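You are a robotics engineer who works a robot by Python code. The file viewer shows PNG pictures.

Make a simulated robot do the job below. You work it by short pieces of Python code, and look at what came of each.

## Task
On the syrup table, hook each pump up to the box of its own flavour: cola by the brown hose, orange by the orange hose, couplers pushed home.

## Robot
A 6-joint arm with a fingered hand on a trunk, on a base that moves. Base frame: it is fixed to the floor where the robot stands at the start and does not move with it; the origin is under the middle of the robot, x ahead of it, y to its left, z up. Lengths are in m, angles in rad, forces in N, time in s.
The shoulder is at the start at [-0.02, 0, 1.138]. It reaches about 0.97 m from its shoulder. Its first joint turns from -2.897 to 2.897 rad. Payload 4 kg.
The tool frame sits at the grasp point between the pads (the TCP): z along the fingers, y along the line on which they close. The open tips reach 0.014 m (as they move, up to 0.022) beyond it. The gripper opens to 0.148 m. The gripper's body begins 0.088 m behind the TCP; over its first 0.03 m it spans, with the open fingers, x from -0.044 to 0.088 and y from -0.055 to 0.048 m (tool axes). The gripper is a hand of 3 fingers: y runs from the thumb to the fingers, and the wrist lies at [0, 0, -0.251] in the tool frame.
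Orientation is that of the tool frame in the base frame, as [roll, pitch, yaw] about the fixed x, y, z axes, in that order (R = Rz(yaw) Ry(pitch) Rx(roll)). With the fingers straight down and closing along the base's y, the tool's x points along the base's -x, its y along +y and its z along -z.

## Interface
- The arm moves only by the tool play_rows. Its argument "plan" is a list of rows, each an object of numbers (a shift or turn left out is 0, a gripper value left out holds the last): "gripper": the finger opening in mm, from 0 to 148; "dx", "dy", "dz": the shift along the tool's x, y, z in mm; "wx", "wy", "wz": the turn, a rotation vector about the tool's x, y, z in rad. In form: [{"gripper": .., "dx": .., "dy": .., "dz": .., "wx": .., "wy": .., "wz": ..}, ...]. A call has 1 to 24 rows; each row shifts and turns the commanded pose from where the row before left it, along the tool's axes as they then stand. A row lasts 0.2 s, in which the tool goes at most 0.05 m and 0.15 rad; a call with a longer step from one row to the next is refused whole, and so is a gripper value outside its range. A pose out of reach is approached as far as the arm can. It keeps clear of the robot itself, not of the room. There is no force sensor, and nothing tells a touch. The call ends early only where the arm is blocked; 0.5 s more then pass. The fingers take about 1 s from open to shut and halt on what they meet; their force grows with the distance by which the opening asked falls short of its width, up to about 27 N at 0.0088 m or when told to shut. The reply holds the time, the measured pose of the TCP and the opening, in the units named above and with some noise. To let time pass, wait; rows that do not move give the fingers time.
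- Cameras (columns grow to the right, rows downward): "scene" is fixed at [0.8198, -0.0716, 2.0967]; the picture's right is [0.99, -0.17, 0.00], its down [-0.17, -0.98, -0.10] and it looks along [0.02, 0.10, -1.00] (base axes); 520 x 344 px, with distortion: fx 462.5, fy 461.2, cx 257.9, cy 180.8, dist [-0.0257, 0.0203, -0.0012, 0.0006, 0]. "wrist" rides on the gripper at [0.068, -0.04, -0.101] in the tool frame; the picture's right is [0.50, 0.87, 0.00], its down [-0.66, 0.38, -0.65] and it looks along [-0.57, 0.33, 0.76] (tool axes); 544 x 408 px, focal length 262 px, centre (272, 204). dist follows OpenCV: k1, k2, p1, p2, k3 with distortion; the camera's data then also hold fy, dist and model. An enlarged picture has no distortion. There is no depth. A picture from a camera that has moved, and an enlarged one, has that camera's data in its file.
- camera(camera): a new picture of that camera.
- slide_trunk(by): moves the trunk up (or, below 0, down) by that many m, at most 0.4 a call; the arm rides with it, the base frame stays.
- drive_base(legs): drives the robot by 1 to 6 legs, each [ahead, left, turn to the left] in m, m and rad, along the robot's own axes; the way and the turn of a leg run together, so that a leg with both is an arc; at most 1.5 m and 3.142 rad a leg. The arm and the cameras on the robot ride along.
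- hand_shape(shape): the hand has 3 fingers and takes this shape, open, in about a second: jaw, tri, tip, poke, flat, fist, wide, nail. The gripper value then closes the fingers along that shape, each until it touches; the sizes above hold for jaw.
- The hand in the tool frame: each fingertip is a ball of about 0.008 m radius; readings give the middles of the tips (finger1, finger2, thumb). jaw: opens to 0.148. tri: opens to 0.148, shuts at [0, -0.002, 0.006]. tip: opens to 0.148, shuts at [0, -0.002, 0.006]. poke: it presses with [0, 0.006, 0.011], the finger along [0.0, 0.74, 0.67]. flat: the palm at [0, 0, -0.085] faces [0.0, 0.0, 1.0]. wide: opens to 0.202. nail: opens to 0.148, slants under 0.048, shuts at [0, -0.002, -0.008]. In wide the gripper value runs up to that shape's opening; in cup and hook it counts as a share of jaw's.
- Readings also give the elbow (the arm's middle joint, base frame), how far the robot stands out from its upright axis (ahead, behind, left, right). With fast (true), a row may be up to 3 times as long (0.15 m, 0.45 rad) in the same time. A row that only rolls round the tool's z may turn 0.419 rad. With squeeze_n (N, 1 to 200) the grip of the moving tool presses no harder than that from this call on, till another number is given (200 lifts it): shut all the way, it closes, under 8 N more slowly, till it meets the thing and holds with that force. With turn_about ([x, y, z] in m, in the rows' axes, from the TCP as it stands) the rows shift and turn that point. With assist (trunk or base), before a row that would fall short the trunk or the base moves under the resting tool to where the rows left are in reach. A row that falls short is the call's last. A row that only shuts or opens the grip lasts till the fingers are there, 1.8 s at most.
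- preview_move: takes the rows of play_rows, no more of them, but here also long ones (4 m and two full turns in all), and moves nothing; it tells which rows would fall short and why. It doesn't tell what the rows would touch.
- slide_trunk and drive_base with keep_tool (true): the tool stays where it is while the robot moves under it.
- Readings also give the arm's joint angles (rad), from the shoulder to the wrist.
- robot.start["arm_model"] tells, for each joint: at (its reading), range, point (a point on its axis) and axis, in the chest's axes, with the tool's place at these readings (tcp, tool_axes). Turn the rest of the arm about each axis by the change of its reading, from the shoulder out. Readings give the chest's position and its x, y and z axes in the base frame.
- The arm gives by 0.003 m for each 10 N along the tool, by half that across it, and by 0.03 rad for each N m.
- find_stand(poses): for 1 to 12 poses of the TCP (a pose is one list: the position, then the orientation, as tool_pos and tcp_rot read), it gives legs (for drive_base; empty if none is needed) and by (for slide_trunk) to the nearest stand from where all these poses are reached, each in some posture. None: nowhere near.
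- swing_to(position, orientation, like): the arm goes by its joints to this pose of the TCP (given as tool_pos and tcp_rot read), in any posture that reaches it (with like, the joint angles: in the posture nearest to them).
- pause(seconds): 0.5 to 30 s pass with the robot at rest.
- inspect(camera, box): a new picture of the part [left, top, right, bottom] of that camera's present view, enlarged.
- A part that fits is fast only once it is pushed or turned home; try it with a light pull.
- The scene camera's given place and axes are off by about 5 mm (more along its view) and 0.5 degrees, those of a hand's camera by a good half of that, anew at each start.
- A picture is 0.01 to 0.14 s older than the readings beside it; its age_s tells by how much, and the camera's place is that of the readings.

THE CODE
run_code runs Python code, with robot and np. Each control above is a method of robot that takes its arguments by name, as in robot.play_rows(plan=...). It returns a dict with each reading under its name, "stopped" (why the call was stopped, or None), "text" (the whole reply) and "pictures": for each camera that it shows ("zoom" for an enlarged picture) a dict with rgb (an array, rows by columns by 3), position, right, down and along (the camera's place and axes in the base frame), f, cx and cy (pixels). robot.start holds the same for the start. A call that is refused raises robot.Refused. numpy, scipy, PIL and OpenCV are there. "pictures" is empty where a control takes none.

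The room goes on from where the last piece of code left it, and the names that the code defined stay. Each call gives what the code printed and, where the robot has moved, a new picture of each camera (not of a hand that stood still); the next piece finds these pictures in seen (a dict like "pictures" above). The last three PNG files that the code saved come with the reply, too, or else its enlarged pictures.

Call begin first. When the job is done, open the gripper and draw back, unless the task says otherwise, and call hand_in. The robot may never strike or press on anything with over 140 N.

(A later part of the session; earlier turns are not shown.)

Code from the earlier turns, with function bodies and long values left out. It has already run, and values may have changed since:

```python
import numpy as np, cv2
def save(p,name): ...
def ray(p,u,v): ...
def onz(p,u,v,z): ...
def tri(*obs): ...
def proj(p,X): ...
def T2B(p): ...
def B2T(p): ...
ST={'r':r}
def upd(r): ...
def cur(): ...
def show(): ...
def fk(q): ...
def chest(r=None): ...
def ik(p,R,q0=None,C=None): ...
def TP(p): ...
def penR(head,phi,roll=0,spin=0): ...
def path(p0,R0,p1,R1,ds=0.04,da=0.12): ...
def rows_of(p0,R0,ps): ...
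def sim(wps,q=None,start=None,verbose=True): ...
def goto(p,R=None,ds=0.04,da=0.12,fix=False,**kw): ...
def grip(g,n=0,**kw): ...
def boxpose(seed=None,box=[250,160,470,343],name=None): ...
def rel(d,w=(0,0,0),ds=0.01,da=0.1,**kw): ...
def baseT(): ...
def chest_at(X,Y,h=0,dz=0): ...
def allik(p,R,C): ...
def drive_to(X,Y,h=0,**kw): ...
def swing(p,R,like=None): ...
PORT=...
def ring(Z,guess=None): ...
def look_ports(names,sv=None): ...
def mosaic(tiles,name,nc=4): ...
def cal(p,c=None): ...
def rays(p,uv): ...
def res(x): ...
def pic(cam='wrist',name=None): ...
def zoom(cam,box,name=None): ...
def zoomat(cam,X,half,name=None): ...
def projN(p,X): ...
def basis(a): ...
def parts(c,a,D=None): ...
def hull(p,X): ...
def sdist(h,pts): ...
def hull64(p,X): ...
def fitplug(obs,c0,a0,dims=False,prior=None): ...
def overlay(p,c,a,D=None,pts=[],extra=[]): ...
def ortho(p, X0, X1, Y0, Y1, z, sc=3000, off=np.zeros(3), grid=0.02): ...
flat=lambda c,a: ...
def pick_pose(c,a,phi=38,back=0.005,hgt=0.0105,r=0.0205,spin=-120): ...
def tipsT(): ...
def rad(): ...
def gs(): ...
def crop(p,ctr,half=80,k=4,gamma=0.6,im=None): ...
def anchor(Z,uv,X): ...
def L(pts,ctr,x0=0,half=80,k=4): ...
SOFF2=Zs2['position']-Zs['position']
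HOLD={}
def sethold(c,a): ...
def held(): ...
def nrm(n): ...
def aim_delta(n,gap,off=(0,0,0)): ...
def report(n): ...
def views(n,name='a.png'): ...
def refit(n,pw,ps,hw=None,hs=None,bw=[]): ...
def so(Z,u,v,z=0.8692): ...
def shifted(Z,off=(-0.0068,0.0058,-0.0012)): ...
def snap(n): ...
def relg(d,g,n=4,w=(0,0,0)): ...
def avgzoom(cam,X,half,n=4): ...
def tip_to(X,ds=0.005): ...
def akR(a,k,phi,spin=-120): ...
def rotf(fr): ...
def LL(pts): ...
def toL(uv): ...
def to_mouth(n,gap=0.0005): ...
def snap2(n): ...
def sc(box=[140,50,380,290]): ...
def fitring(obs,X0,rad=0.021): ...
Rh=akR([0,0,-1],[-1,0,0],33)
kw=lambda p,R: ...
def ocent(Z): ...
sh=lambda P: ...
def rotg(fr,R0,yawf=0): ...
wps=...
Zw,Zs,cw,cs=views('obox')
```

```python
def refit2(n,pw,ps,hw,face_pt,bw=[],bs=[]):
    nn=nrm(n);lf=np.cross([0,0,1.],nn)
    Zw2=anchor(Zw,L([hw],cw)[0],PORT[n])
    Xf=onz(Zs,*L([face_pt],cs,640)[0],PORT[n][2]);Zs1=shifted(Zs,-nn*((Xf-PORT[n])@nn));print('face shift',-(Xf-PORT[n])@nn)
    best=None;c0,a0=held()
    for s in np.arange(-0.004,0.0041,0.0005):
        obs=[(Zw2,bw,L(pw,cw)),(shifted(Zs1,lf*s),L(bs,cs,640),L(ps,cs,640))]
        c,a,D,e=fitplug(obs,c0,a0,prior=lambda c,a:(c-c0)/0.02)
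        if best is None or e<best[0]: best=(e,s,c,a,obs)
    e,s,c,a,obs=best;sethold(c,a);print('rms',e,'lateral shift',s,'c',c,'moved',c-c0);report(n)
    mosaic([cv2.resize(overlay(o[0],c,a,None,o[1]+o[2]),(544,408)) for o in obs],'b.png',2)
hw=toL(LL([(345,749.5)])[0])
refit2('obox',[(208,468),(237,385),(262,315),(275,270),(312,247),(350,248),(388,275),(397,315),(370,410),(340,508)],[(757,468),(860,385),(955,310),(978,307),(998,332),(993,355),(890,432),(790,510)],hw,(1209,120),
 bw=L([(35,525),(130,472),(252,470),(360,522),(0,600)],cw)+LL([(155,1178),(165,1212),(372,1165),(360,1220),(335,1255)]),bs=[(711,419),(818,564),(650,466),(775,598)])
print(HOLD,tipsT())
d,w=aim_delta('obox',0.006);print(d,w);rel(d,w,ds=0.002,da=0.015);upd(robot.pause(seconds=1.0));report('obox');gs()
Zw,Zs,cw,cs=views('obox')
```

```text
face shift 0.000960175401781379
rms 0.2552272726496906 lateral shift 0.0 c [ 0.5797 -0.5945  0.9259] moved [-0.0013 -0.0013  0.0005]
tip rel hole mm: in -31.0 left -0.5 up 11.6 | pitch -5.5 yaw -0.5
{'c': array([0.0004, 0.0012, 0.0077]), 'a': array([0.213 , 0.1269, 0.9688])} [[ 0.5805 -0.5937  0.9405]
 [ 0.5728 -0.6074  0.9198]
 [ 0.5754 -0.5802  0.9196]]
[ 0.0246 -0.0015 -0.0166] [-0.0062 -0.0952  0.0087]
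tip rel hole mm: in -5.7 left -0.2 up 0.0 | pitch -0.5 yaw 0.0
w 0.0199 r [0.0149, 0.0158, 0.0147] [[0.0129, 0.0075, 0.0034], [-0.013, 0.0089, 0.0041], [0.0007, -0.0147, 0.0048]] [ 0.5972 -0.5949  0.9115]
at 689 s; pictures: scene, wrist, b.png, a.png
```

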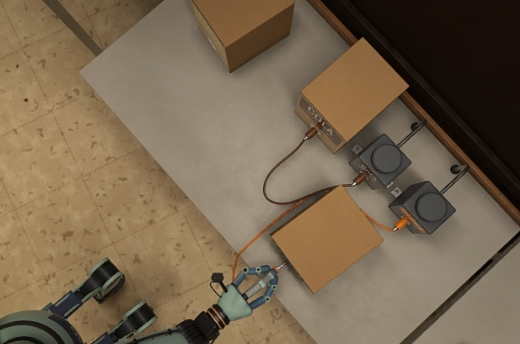

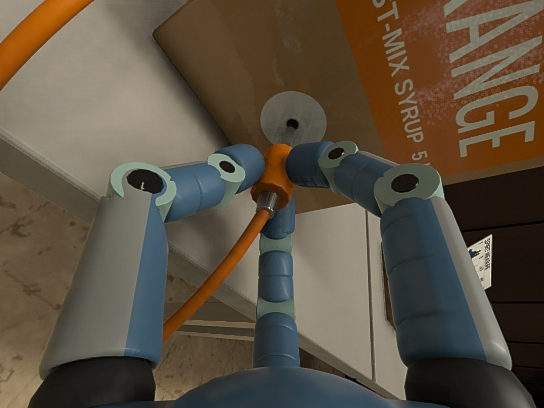

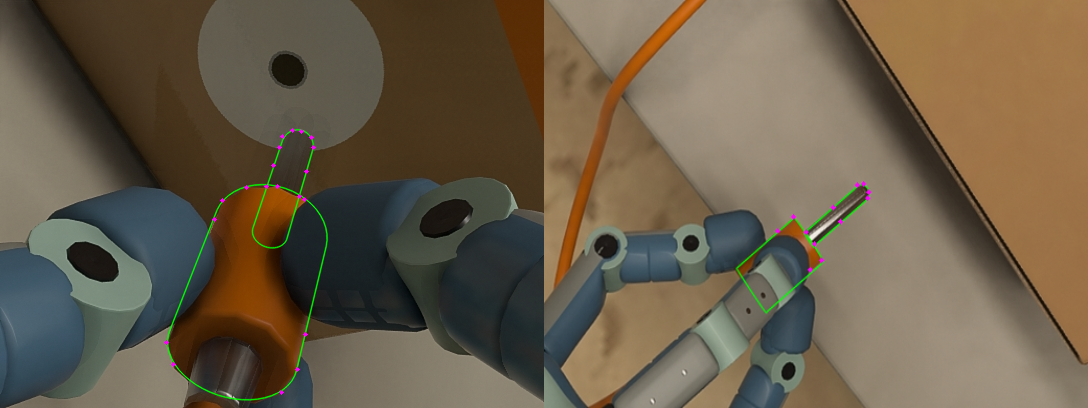

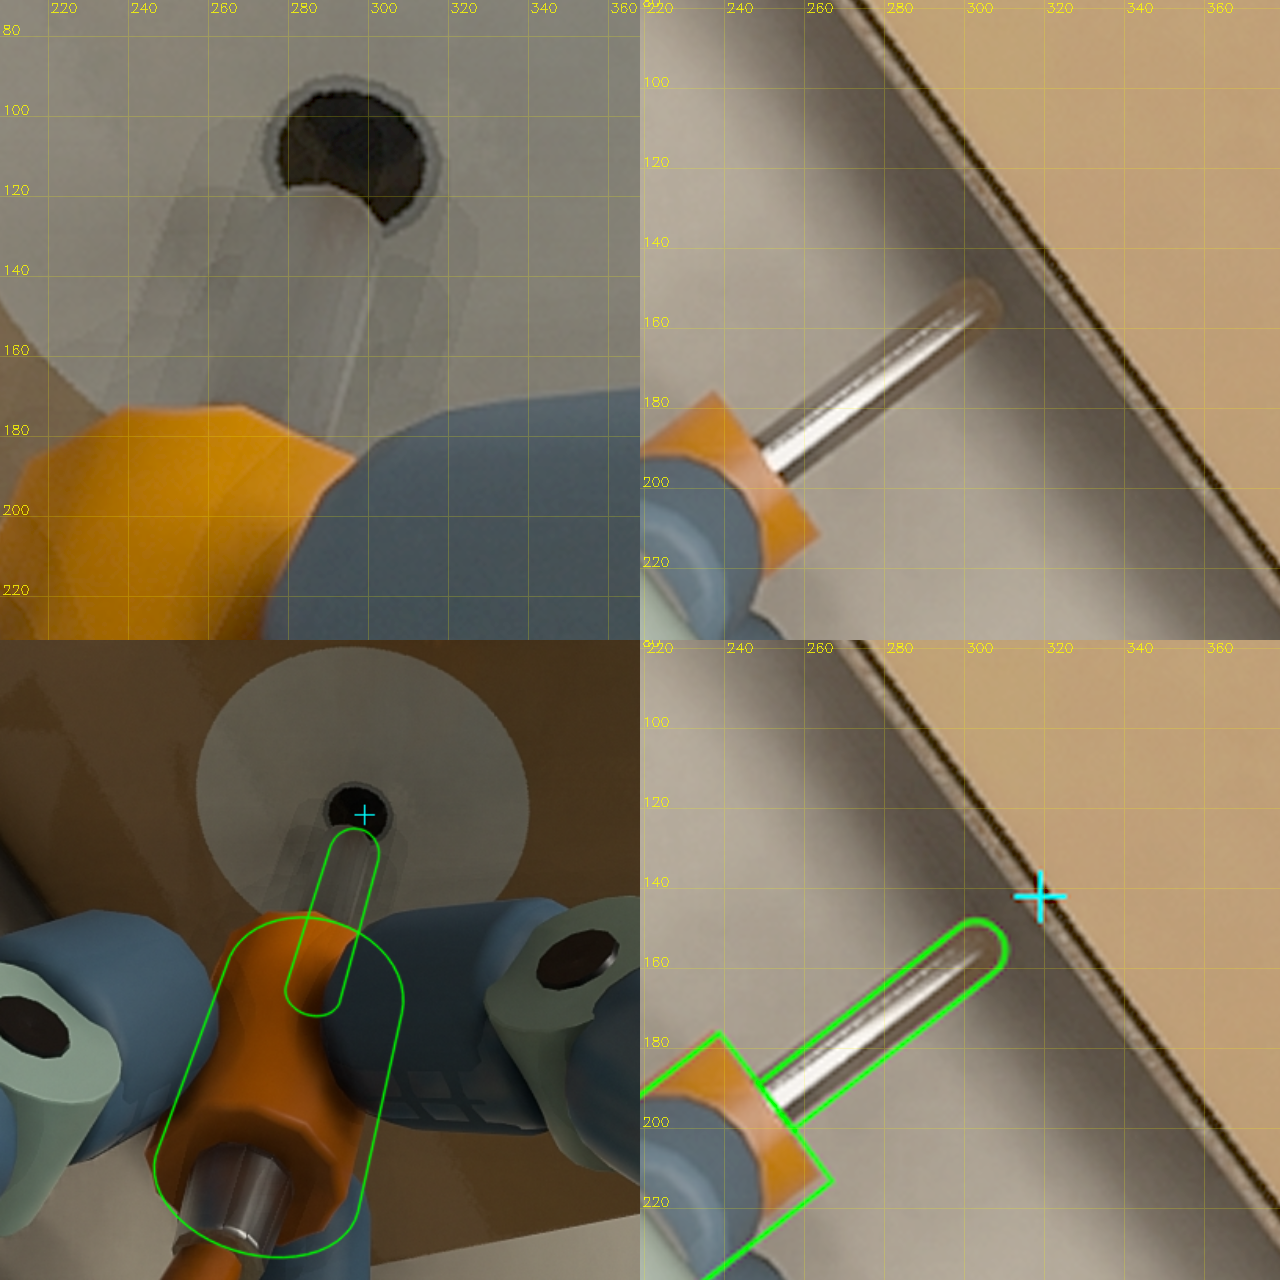

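```python
refit2('obox',[(207,403),(235,310),(262,215),(283,188),(325,185),(362,197),(384,228),(362,335),(332,438)],[(752,440),(855,358),(955,282),(980,278),(1000,300),(997,325),(890,408),(785,484)],(351.5,158),(1033,262),
 bw=L([(27,460),(122,406),(243,405),(350,457)],cw)+LL([(146,1155),(156,1188),(360,1145),(350,1198),(325,1232)]),bs=[(713,391),(821,535),(650,440),(772,572)])
to_mouth('obox',0.0005)
Zw,Zs,cw,cs=views('obox')
```

```text
face shift 0.0008031298445493558
rms 0.24903618420564655 lateral shift 0.0 c [ 0.6054 -0.5955  0.9107] moved [0.0007 0.0007 0.0003]
tip rel hole mm: in -5.0 left 0.2 up -0.1 | pitch -1.0 yaw -0.4
move [ 0.0045 -0.0005  0.0001]
tip rel hole mm: in -0.6 left 0.0 up -1.0 | pitch -1.0 yaw -0.4
w 0.0199 r [0.0149, 0.0158, 0.0147] [[0.0129, 0.0075, 0.0034], [-0.013, 0.0089, 0.0041], [0.0007, -0.0147, 0.0048]] [ 0.6016 -0.5954  0.9106]
at 691 s; pictures: scene, wrist, b.png, a.png
```

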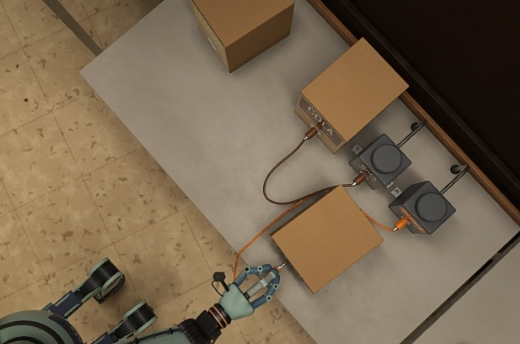

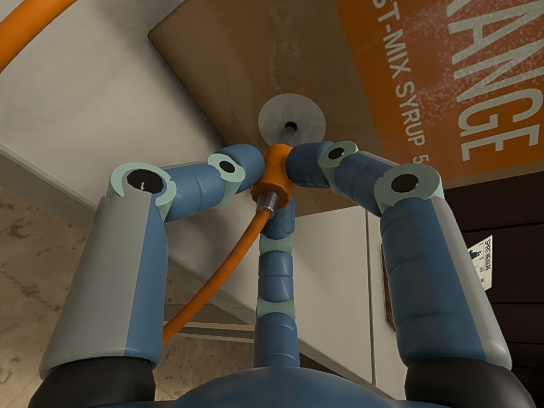

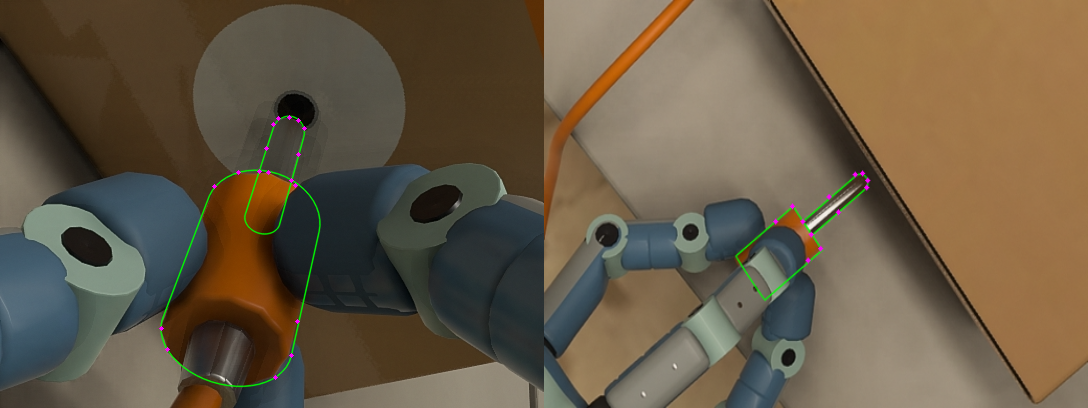

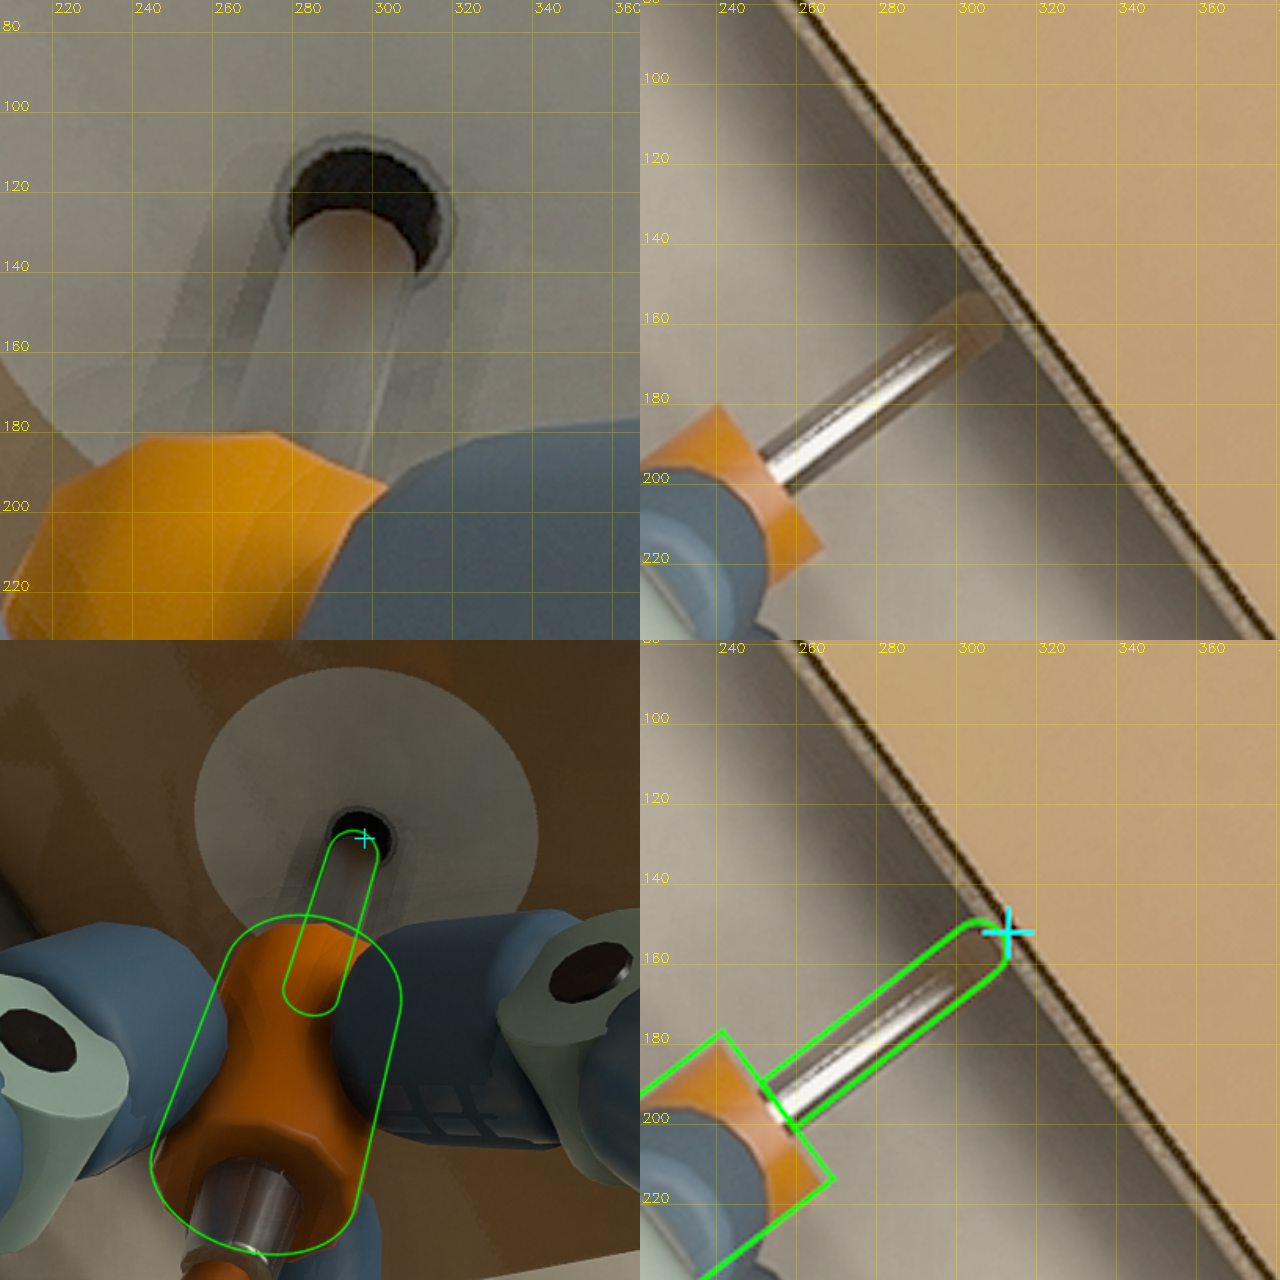

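```python
nn=nrm('obox');tiles=[]
for s_,dz in [(0.005,0.0004),(0.008,0),(0.010,0)]:
    rel(nn*s_+[0,0,dz],ds=0.001);gs();report('obox');tiles+=snap('obox')
    if ST['r']['gripper_width']<0.018: break
mosaic(tiles,'a.png',2)
```

```text
w 0.0199 r [0.0149, 0.0158, 0.0147] [[0.0129, 0.0075, 0.0034], [-0.013, 0.0089, 0.0041], [0.0007, -0.0147, 0.0048]] [ 0.606  -0.5962  0.912 ]
tip rel hole mm: in 3.9 left -0.6 up 0.5 | pitch -1.0 yaw -0.5
w 0.0193 r [0.0143, 0.0158, 0.0138] [[0.0121, 0.0076, 0.0041], [-0.013, 0.0089, 0.0041], [-0.0008, -0.0138, 0.0053]] [ 0.6125 -0.5959  0.9111]
tip rel hole mm: in 10.4 left 0.3 up -0.5 | pitch -1.0 yaw -0.4
w 0.0198 r [0.0143, 0.0158, 0.0138] [[0.0121, 0.0076, 0.0041], [-0.013, 0.0089, 0.0041], [-0.0008, -0.0138, 0.0053]] [ 0.6198 -0.5966  0.912 ]
tip rel hole mm: in 17.7 left -0.1 up 0.4 | pitch -1.0 yaw -0.5
at 697 s; pictures: scene, wrist, a.png
```

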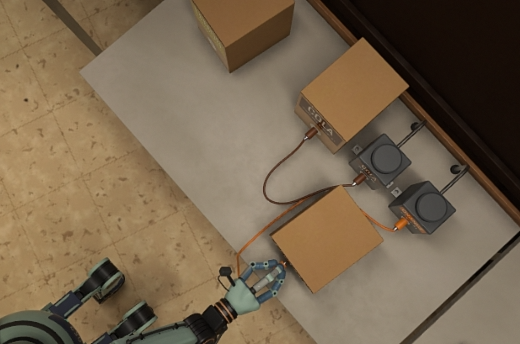

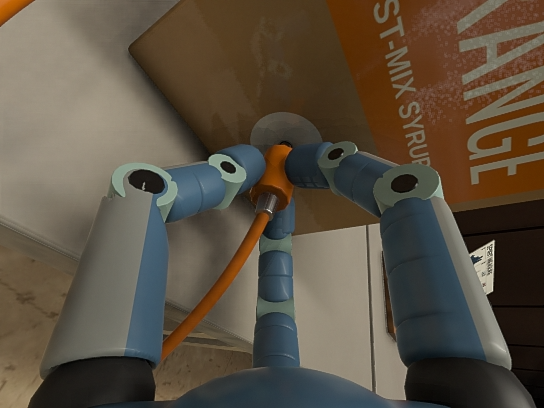

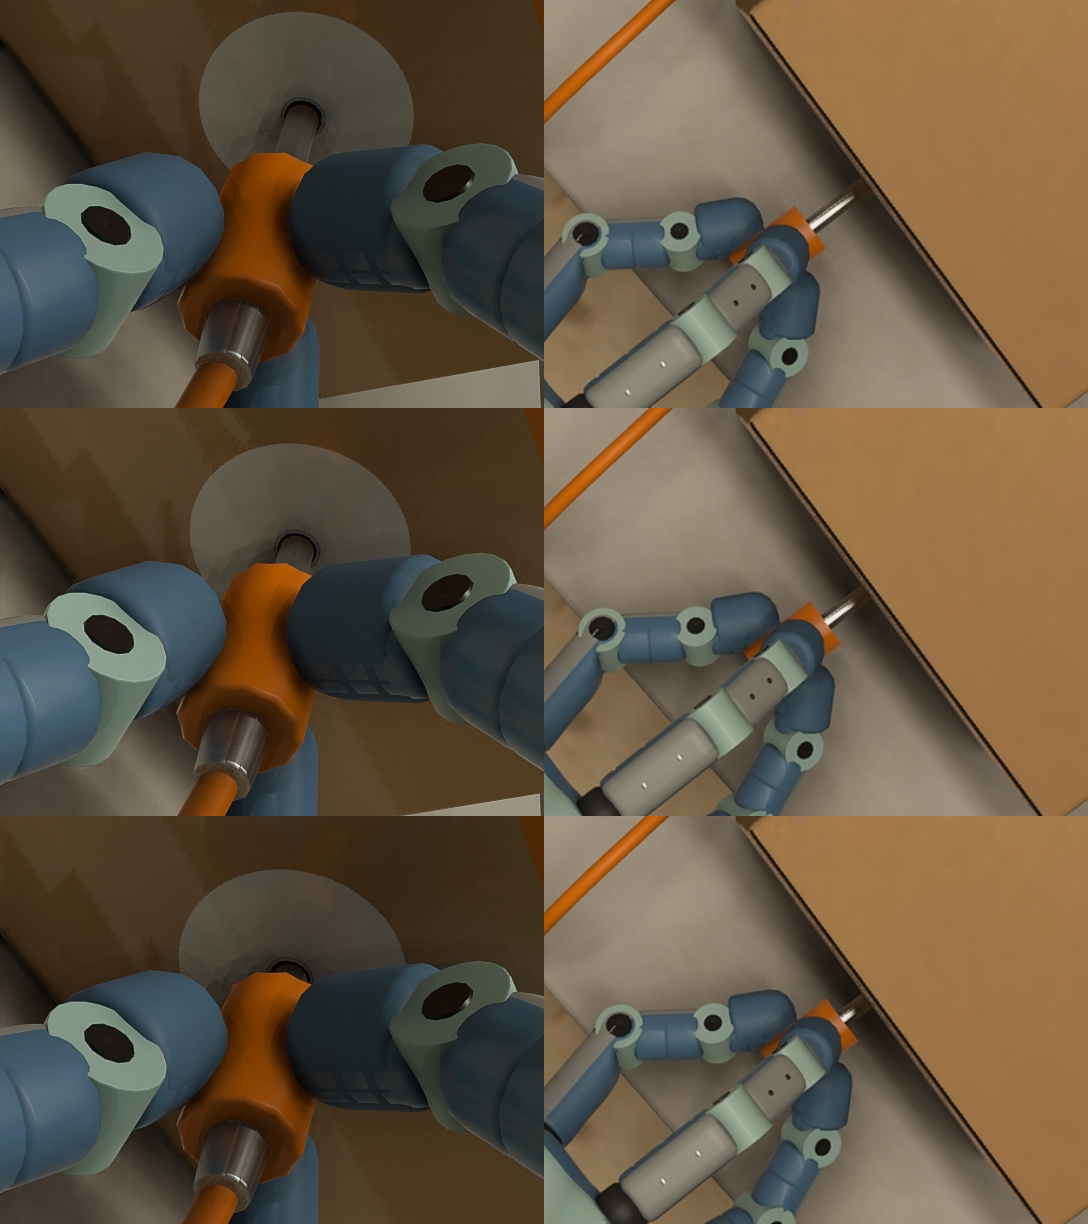

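```python
gs(); report('obox'); print(nn); print(boxpose())
snap('obox')
```

```text
w 0.0198 r [0.0143, 0.0158, 0.0138] [[0.0121, 0.0076, 0.0041], [-0.013, 0.0089, 0.0041], [-0.0008, -0.0138, 0.0053]] [ 0.6198 -0.5966  0.912 ]
tip rel hole mm: in 17.7 left -0.1 up 0.4 | pitch -1.0 yaw -0.5
[ 0.9979 -0.0655  0.    ]
[ 0.7651 -0.6131  0.2015  0.1582 -4.6837]
at 697 s; pictures: 933_zoom.png, 934_zoom.png, 935_zoom.png
```

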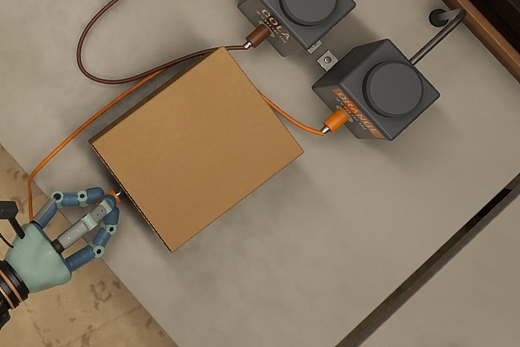

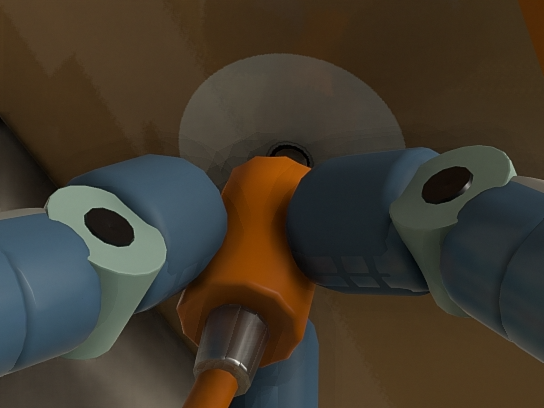

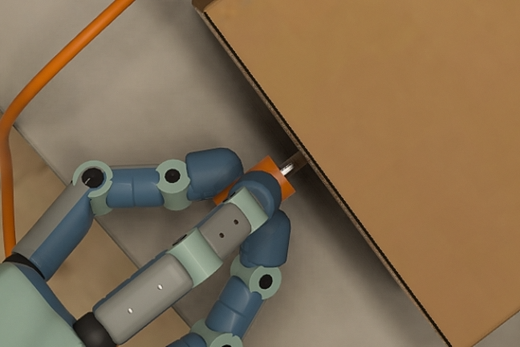

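```python
rel(nn*0.009,ds=0.001); gs(); report('obox')
t=snap('obox'); print(boxpose())
mosaic(t,'m.png',2)
```

```text
w 0.0199 r [0.0139, 0.0158, 0.0138] [[0.012, 0.0071, 0.0034], [-0.013, 0.0089, 0.0041], [-0.0008, -0.0138, 0.0053]] [ 0.6288 -0.5967  0.9126]
tip rel hole mm: in 26.6 left 0.3 up 1.0 | pitch -1.0 yaw -0.6
[ 0.7649 -0.6132  0.202   0.158  -4.7992]
at 699 s; pictures: scene, wrist, m.png
```

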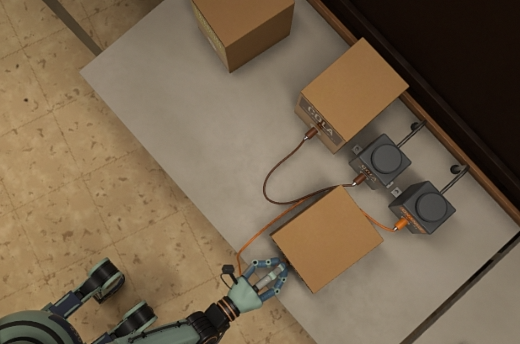

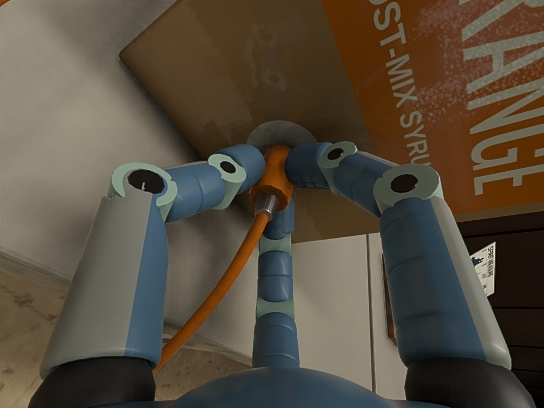

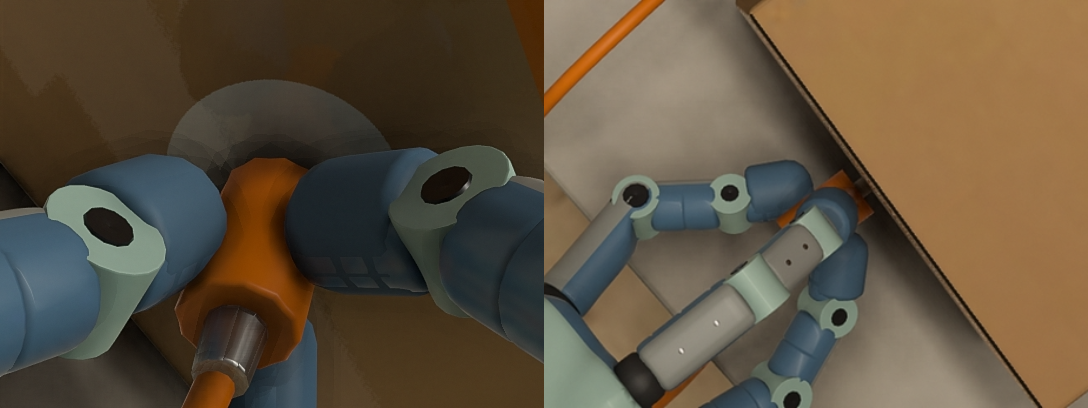

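```python
rel(nn*0.005,ds=0.001); gs(); report('obox')
t=snap('obox'); print(boxpose())
mosaic(t,'m.png',2)
```

```text
w 0.0201 r [0.0139, 0.0158, 0.0135] [[0.012, 0.0071, 0.0034], [-0.013, 0.0089, 0.0041], [0.0003, -0.0135, 0.0044]] [ 0.6326 -0.5978  0.9114]
tip rel hole mm: in 30.5 left -0.6 up -0.2 | pitch -1.0 yaw -0.6
[ 0.765  -0.6132  0.2018  0.1579 -4.8519]
at 700 s; pictures: scene, wrist, m.png
```

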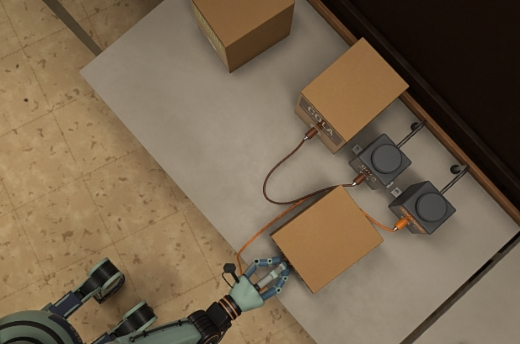

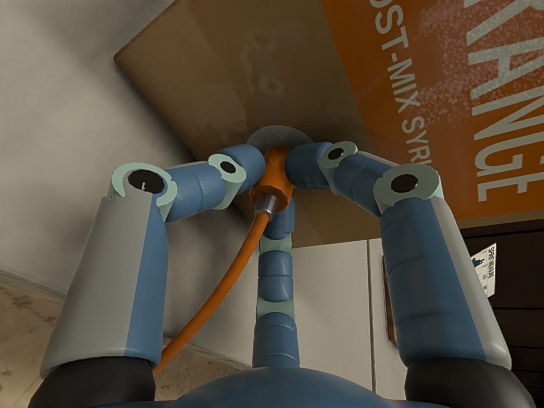

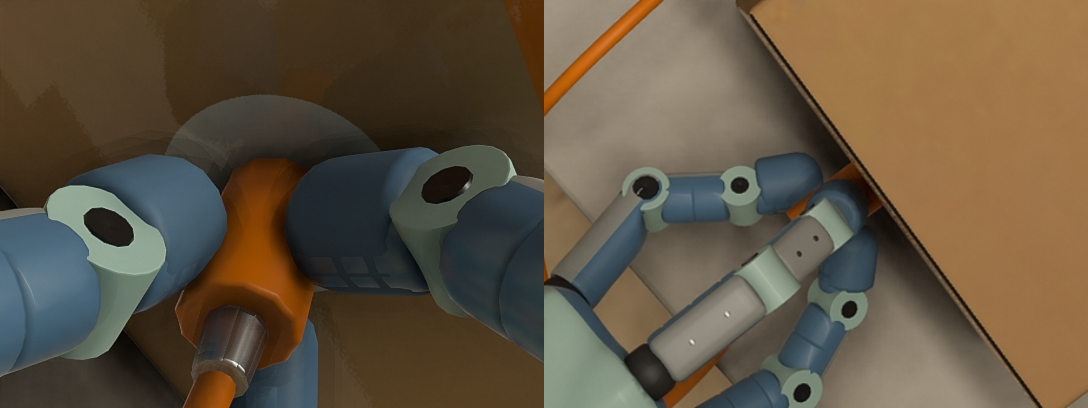

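```python
rel(nn*0.003,ds=0.001); gs(); report('obox')
t=snap('obox'); print(boxpose())
mosaic(t,'m.png',2)
```

```text
w 0.0202 r [0.0139, 0.0158, 0.0135] [[0.012, 0.0071, 0.0034], [-0.013, 0.0089, 0.0041], [0.0003, -0.0135, 0.0044]] [ 0.6331 -0.5979  0.9116]
tip rel hole mm: in 31.0 left -0.7 up 0.0 | pitch -1.0 yaw -0.7
[ 0.765  -0.6133  0.2017  0.1585 -4.6837]
at 701 s; pictures: scene, wrist, m.png
```

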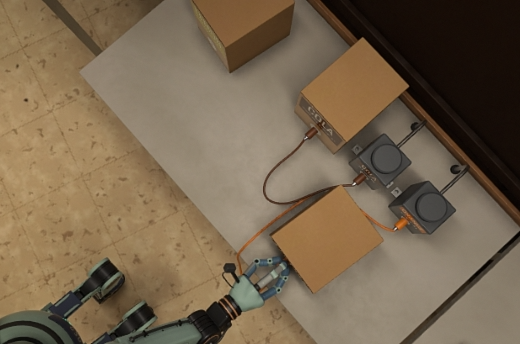

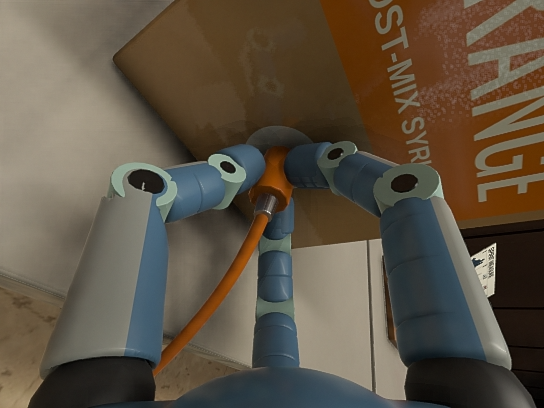

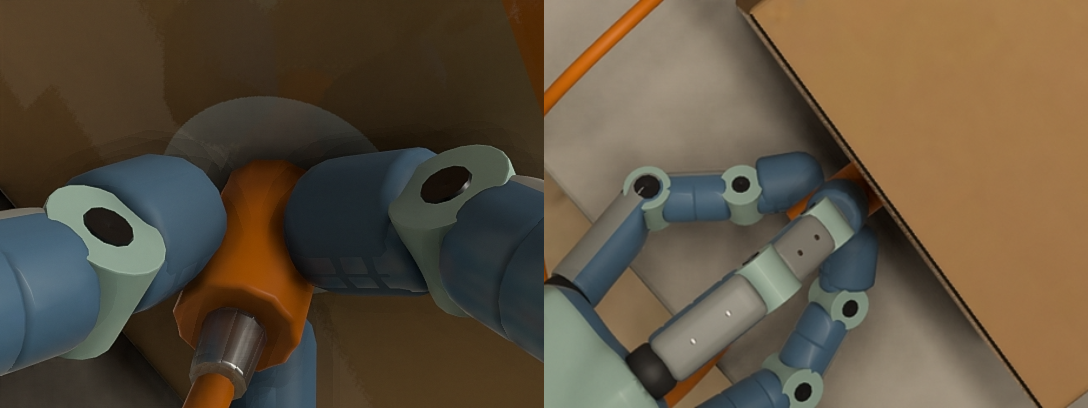

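```python
rel(nn*0.0015,ds=0.001); gs(); report('obox')
t=snap('obox')
rel(-nn*0.0095,ds=0.002); gs(); report('obox')
rel(-nn*0.003,ds=0.001); gs(); report('obox')
t+=snap('obox')
mosaic(t,'m.png',2); print(boxpose())
```

```text
w 0.0208 r [0.0139, 0.0158, 0.0135] [[0.012, 0.0071, 0.0034], [-0.013, 0.0089, 0.0041], [0.0003, -0.0135, 0.0044]] [ 0.6346 -0.5979  0.9119]
tip rel hole mm: in 32.5 left -0.4 up 0.1 | pitch -1.2 yaw -0.5
w 0.0207 r [0.0139, 0.0158, 0.0135] [[0.012, 0.0071, 0.0034], [-0.013, 0.0089, 0.0041], [0.0003, -0.0135, 0.0044]] [ 0.6326 -0.5962  0.9116]
tip rel hole mm: in 30.4 left 1.1 up 0.1 | pitch -1.0 yaw -0.6
w 0.0198 r [0.0136, 0.0151, 0.015] [[0.0118, 0.0068, 0.0039], [-0.0128, 0.0081, 0.0053], [-0.0001, -0.015, 0.0047]] [ 0.6314 -0.5972  0.9129]
tip rel hole mm: in 29.3 left -0.0 up 1.5 | pitch -0.9 yaw -0.6
[ 0.765  -0.6132  0.2017  0.1581 -4.8231]
at 704 s; pictures: scene, wrist, m.png
```

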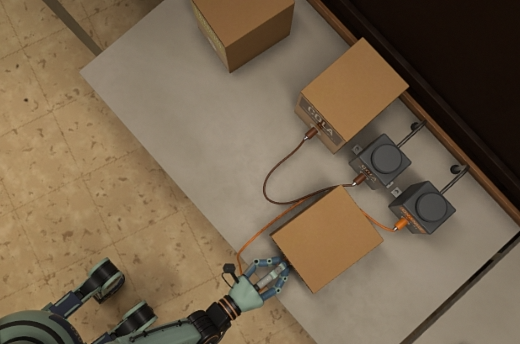

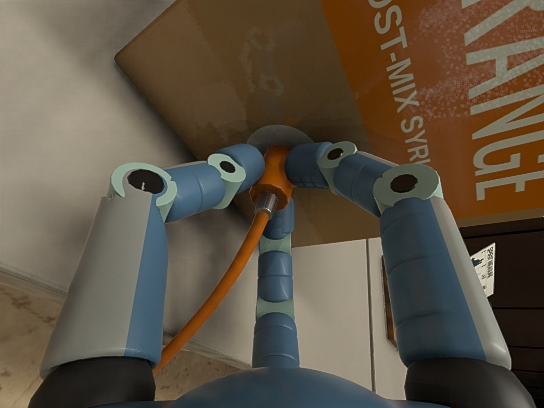

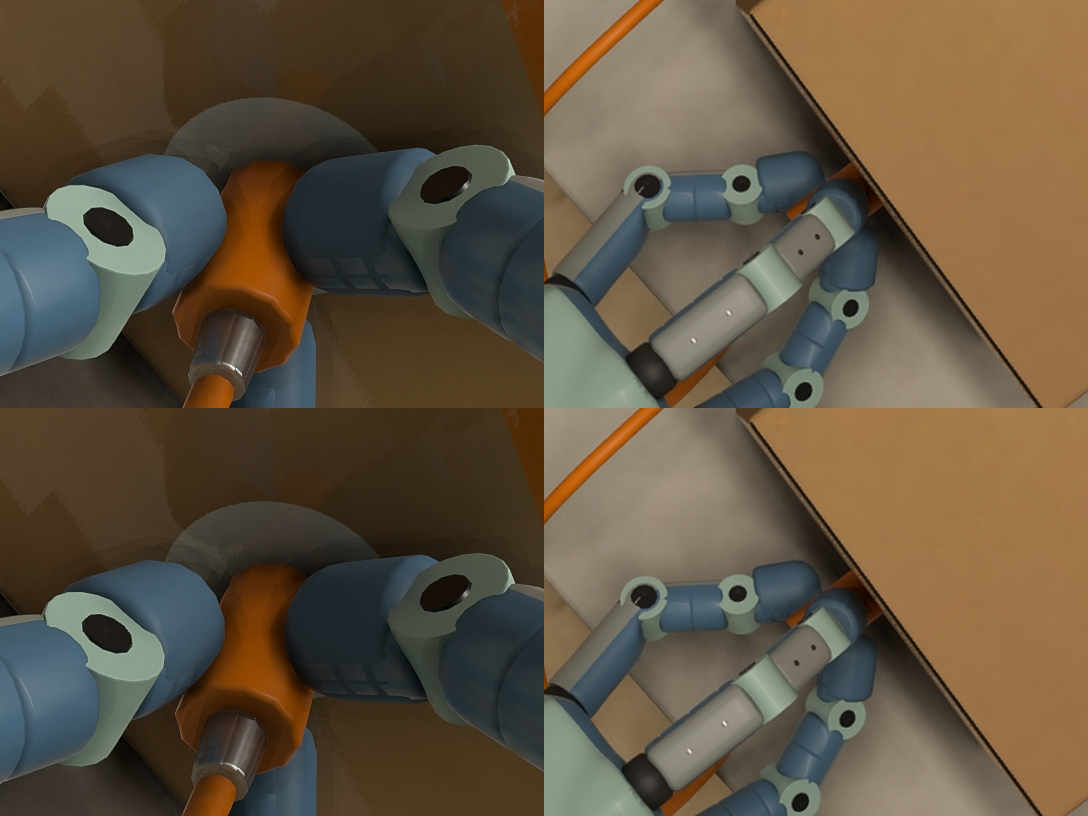

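```python
rel(nn*0.012,ds=0.002); gs(); report('obox')
t=snap('obox')
rel(-nn*0.008,ds=0.002); gs(); report('obox')
grip(44,4); gs()
t+=snap('obox')
mosaic(t,'m.png',2); print(boxpose())
```

```text
w 0.0209 r [0.0132, 0.014, 0.015] [[0.0119, 0.0058, 0.0031], [-0.0122, 0.0068, 0.0043], [-0.0001, -0.015, 0.0047]] [ 0.6345 -0.5979  0.9118]
tip rel hole mm: in 32.4 left -0.5 up 0.1 | pitch -1.1 yaw -0.6
w 0.0203 r [0.0132, 0.014, 0.015] [[0.0119, 0.0058, 0.0031], [-0.0122, 0.0068, 0.0043], [-0.0001, -0.015, 0.0047]] [ 0.6335 -0.598   0.9104]
tip rel hole mm: in 31.4 left -0.6 up -1.0 | pitch -0.9 yaw -0.5
w 0.0436 r [0.0278, 0.0302, 0.0295] [[0.0241, 0.0139, 0.0055], [-0.0262, 0.015, 0.0056], [-0.0011, -0.0295, 0.0062]] [ 0.6335 -0.5974  0.9108]
[ 0.7652 -0.6133  0.2018  0.1585 -4.6875]
at 709 s; pictures: scene, wrist, m.png
```

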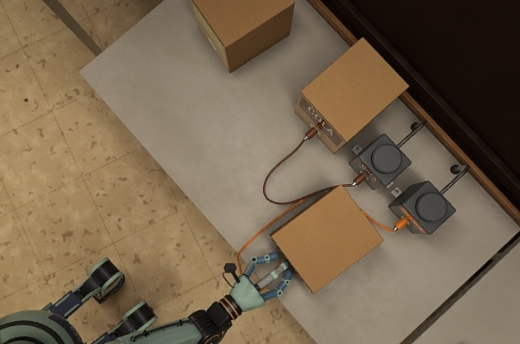

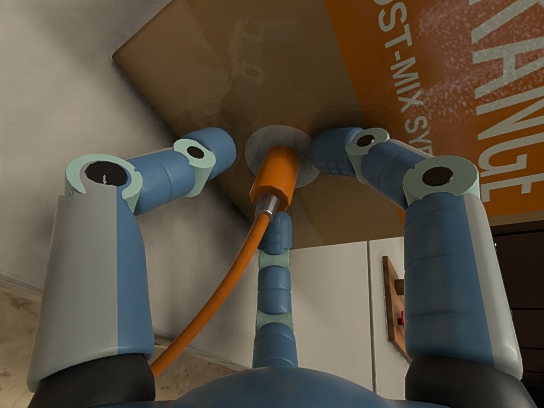

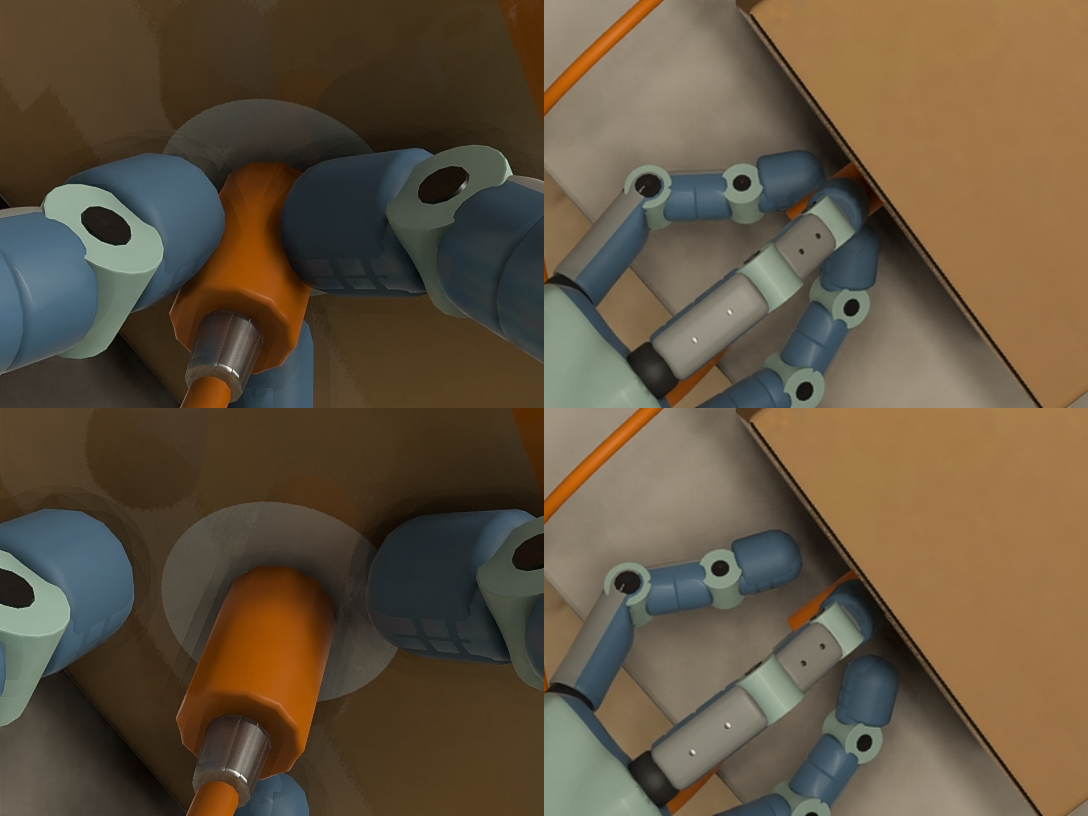

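```python
grip(54,3)
rel([-0.02,0,0.012],ds=0.005)
rel([-0.02,0,0.05],ds=0.01); gs()
Zs=shifted(zoomat('scene',PORT['obox'],0.06),SOFF2)
t=[crop(Zs,proj(Zs,PORT['obox']),half=100,k=3)]
mosaic(t,'m.png',1)
```

```text
w 0.0531 r [0.0344, 0.0336, 0.035] [[0.0298, 0.0172, 0.0056], [-0.0294, 0.0162, 0.0059], [0.0, -0.035, 0.0054]] [ 0.5948 -0.5978  0.9724]
at 714 s; pictures: scene, wrist, m.png
```

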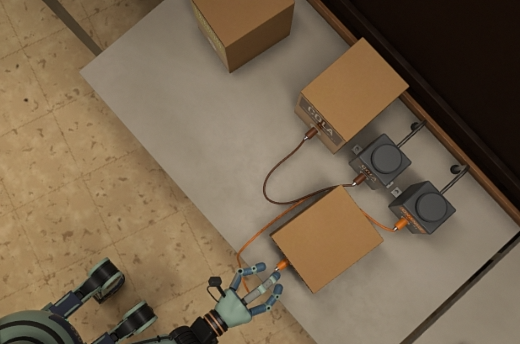

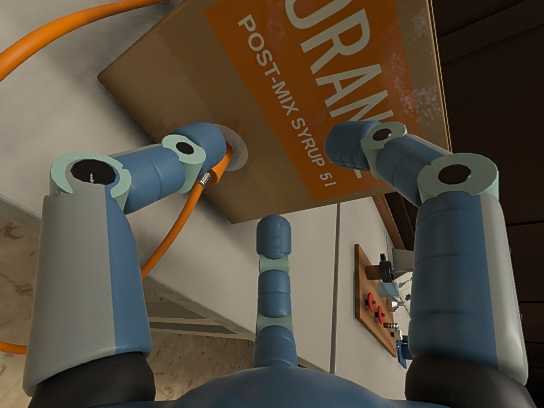

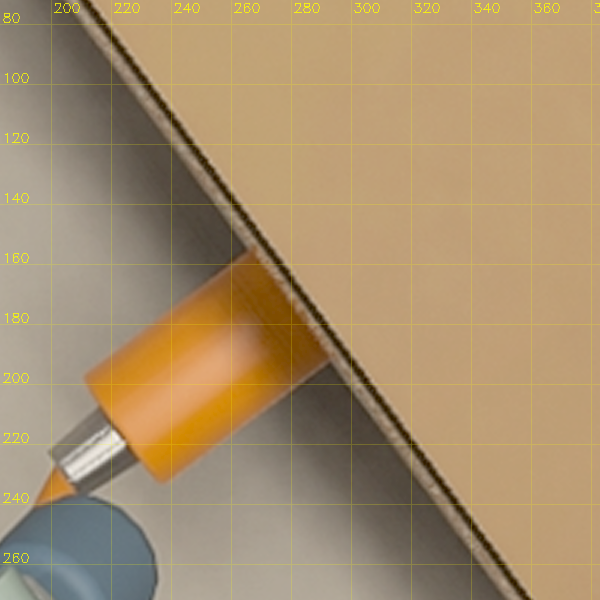

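```python
print(ST['r'].keys()); print(ST['r']['text'])
show()
```

```text
dict_keys(['stopped', 'text', 'time', 'tool_pos', 'tcp_rot', 'gripper_width', 'shape', 'fingertips', 'joint angles', 'elbow', "joints allow a turn about the tool's z of", 'trunk travel left (down, up)', 'robot x, y, heading', 'stands out', 'chest position', 'chest axes', 'pictures'])
time: 714.0
tool_pos: [0.8195, -0.1989, 0.9724]
tcp_rot: [2.056, -0.987, 1.642]
gripper_width: 0.0531
shape: tri
fingertips: [[0.0298, 0.0172, 0.0056], [-0.0294, 0.0162, 0.0059], [0.0, -0.035, 0.0054]]
joint angles: [0.548, 0.311, 0.0, 1.916, -0.745, -0.756, 1.625]
elbow: [0.3449, -0.2881, 1.2661]
joints allow a turn about the tool's z of: [1.396, -4.538]
trunk travel left (down, up): [-0.108, 0.209]
robot x, y, heading: [0.1632, -0.3112, 0.551]
stands out: [0.643, 0.317, 0.35, 0.313]
chest position: [0.1108, -0.3431, 0.9639]
chest axes: [[0.8323, 0.5119, -0.2126], [-0.5239, 0.8518, 0.0], [0.1811, 0.1114, 0.9771]]
t 714.0 p [ 0.5948 -0.5978  0.9724] x [0.2538 0.4893 0.8344] y [ 0.0741 -0.8699  0.4876] z [ 0.9644 -0.0619 -0.2571] w 0.0531 
 q [0.548, 0.311, 0.0, 1.916, -0.745, -0.756, 1.625] tips [[0.0298, 0.0172, 0.0056], [-0.0294, 0.0162, 0.0059], [0.0, -0.035, 0.0054]]
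at 714 s; pictures: none, as the robot has not moved
```

```python
rel([-0.01,0,0.05],ds=0.02)
drive_to(-0.25,-0.35)
gs()
sim([((0.40,-0.52,1.02),penR(-4,40,0,-120)),((0.40,-0.50,0.98),penR(0,50,0,-120))])
```

```text
base [-0.2435 -0.3453 -0.0018]
w 0.0531 r [0.0344, 0.0336, 0.035] [[0.0298, 0.0172, 0.0056], [-0.0294, 0.0162, 0.0059], [0.0, -0.035, 0.0054]] [ 0.3616 -0.5986  1.022 ]
[ 0.4  -0.52  1.02] q [ 0.38  0.19  0.    1.67 -2.06 -0.35  3.  ] err 0.0203 jump 0.52 min|q5| 0.34
[ 0.4  -0.5   0.98] q [ 0.37  0.24  0.    1.66 -2.14 -0.43  3.  ] err 0.0448 jump 0.04 min|q5| 0.39
at 717 s; pictures: scene, wrist
```

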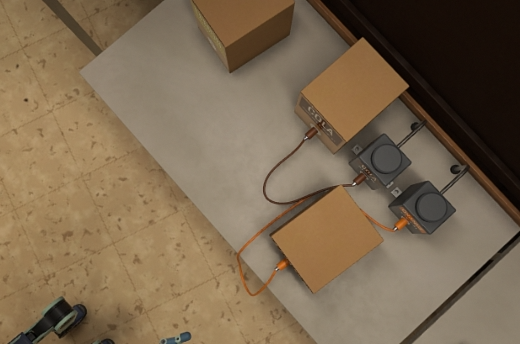

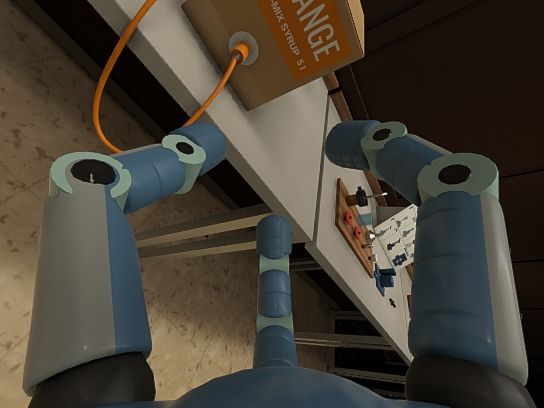

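```python
W1=pic('wrist')
rel([0,0.06,-0.04],w=(0,0,0),ds=0.03)
W2=pic('wrist','w2.png')
Zl=shifted(zoomat('scene',(0.62,-0.53,0.86),0.2),SOFF2); save(Zl,'zl.png')
Zb=shifted(zoomat('scene',(0.85,-0.56,0.88),0.16),SOFF2); save(Zb,'zb.png')
```

```text
at 718 s; pictures: scene, wrist, w2.png, zl.png, zb.png
```

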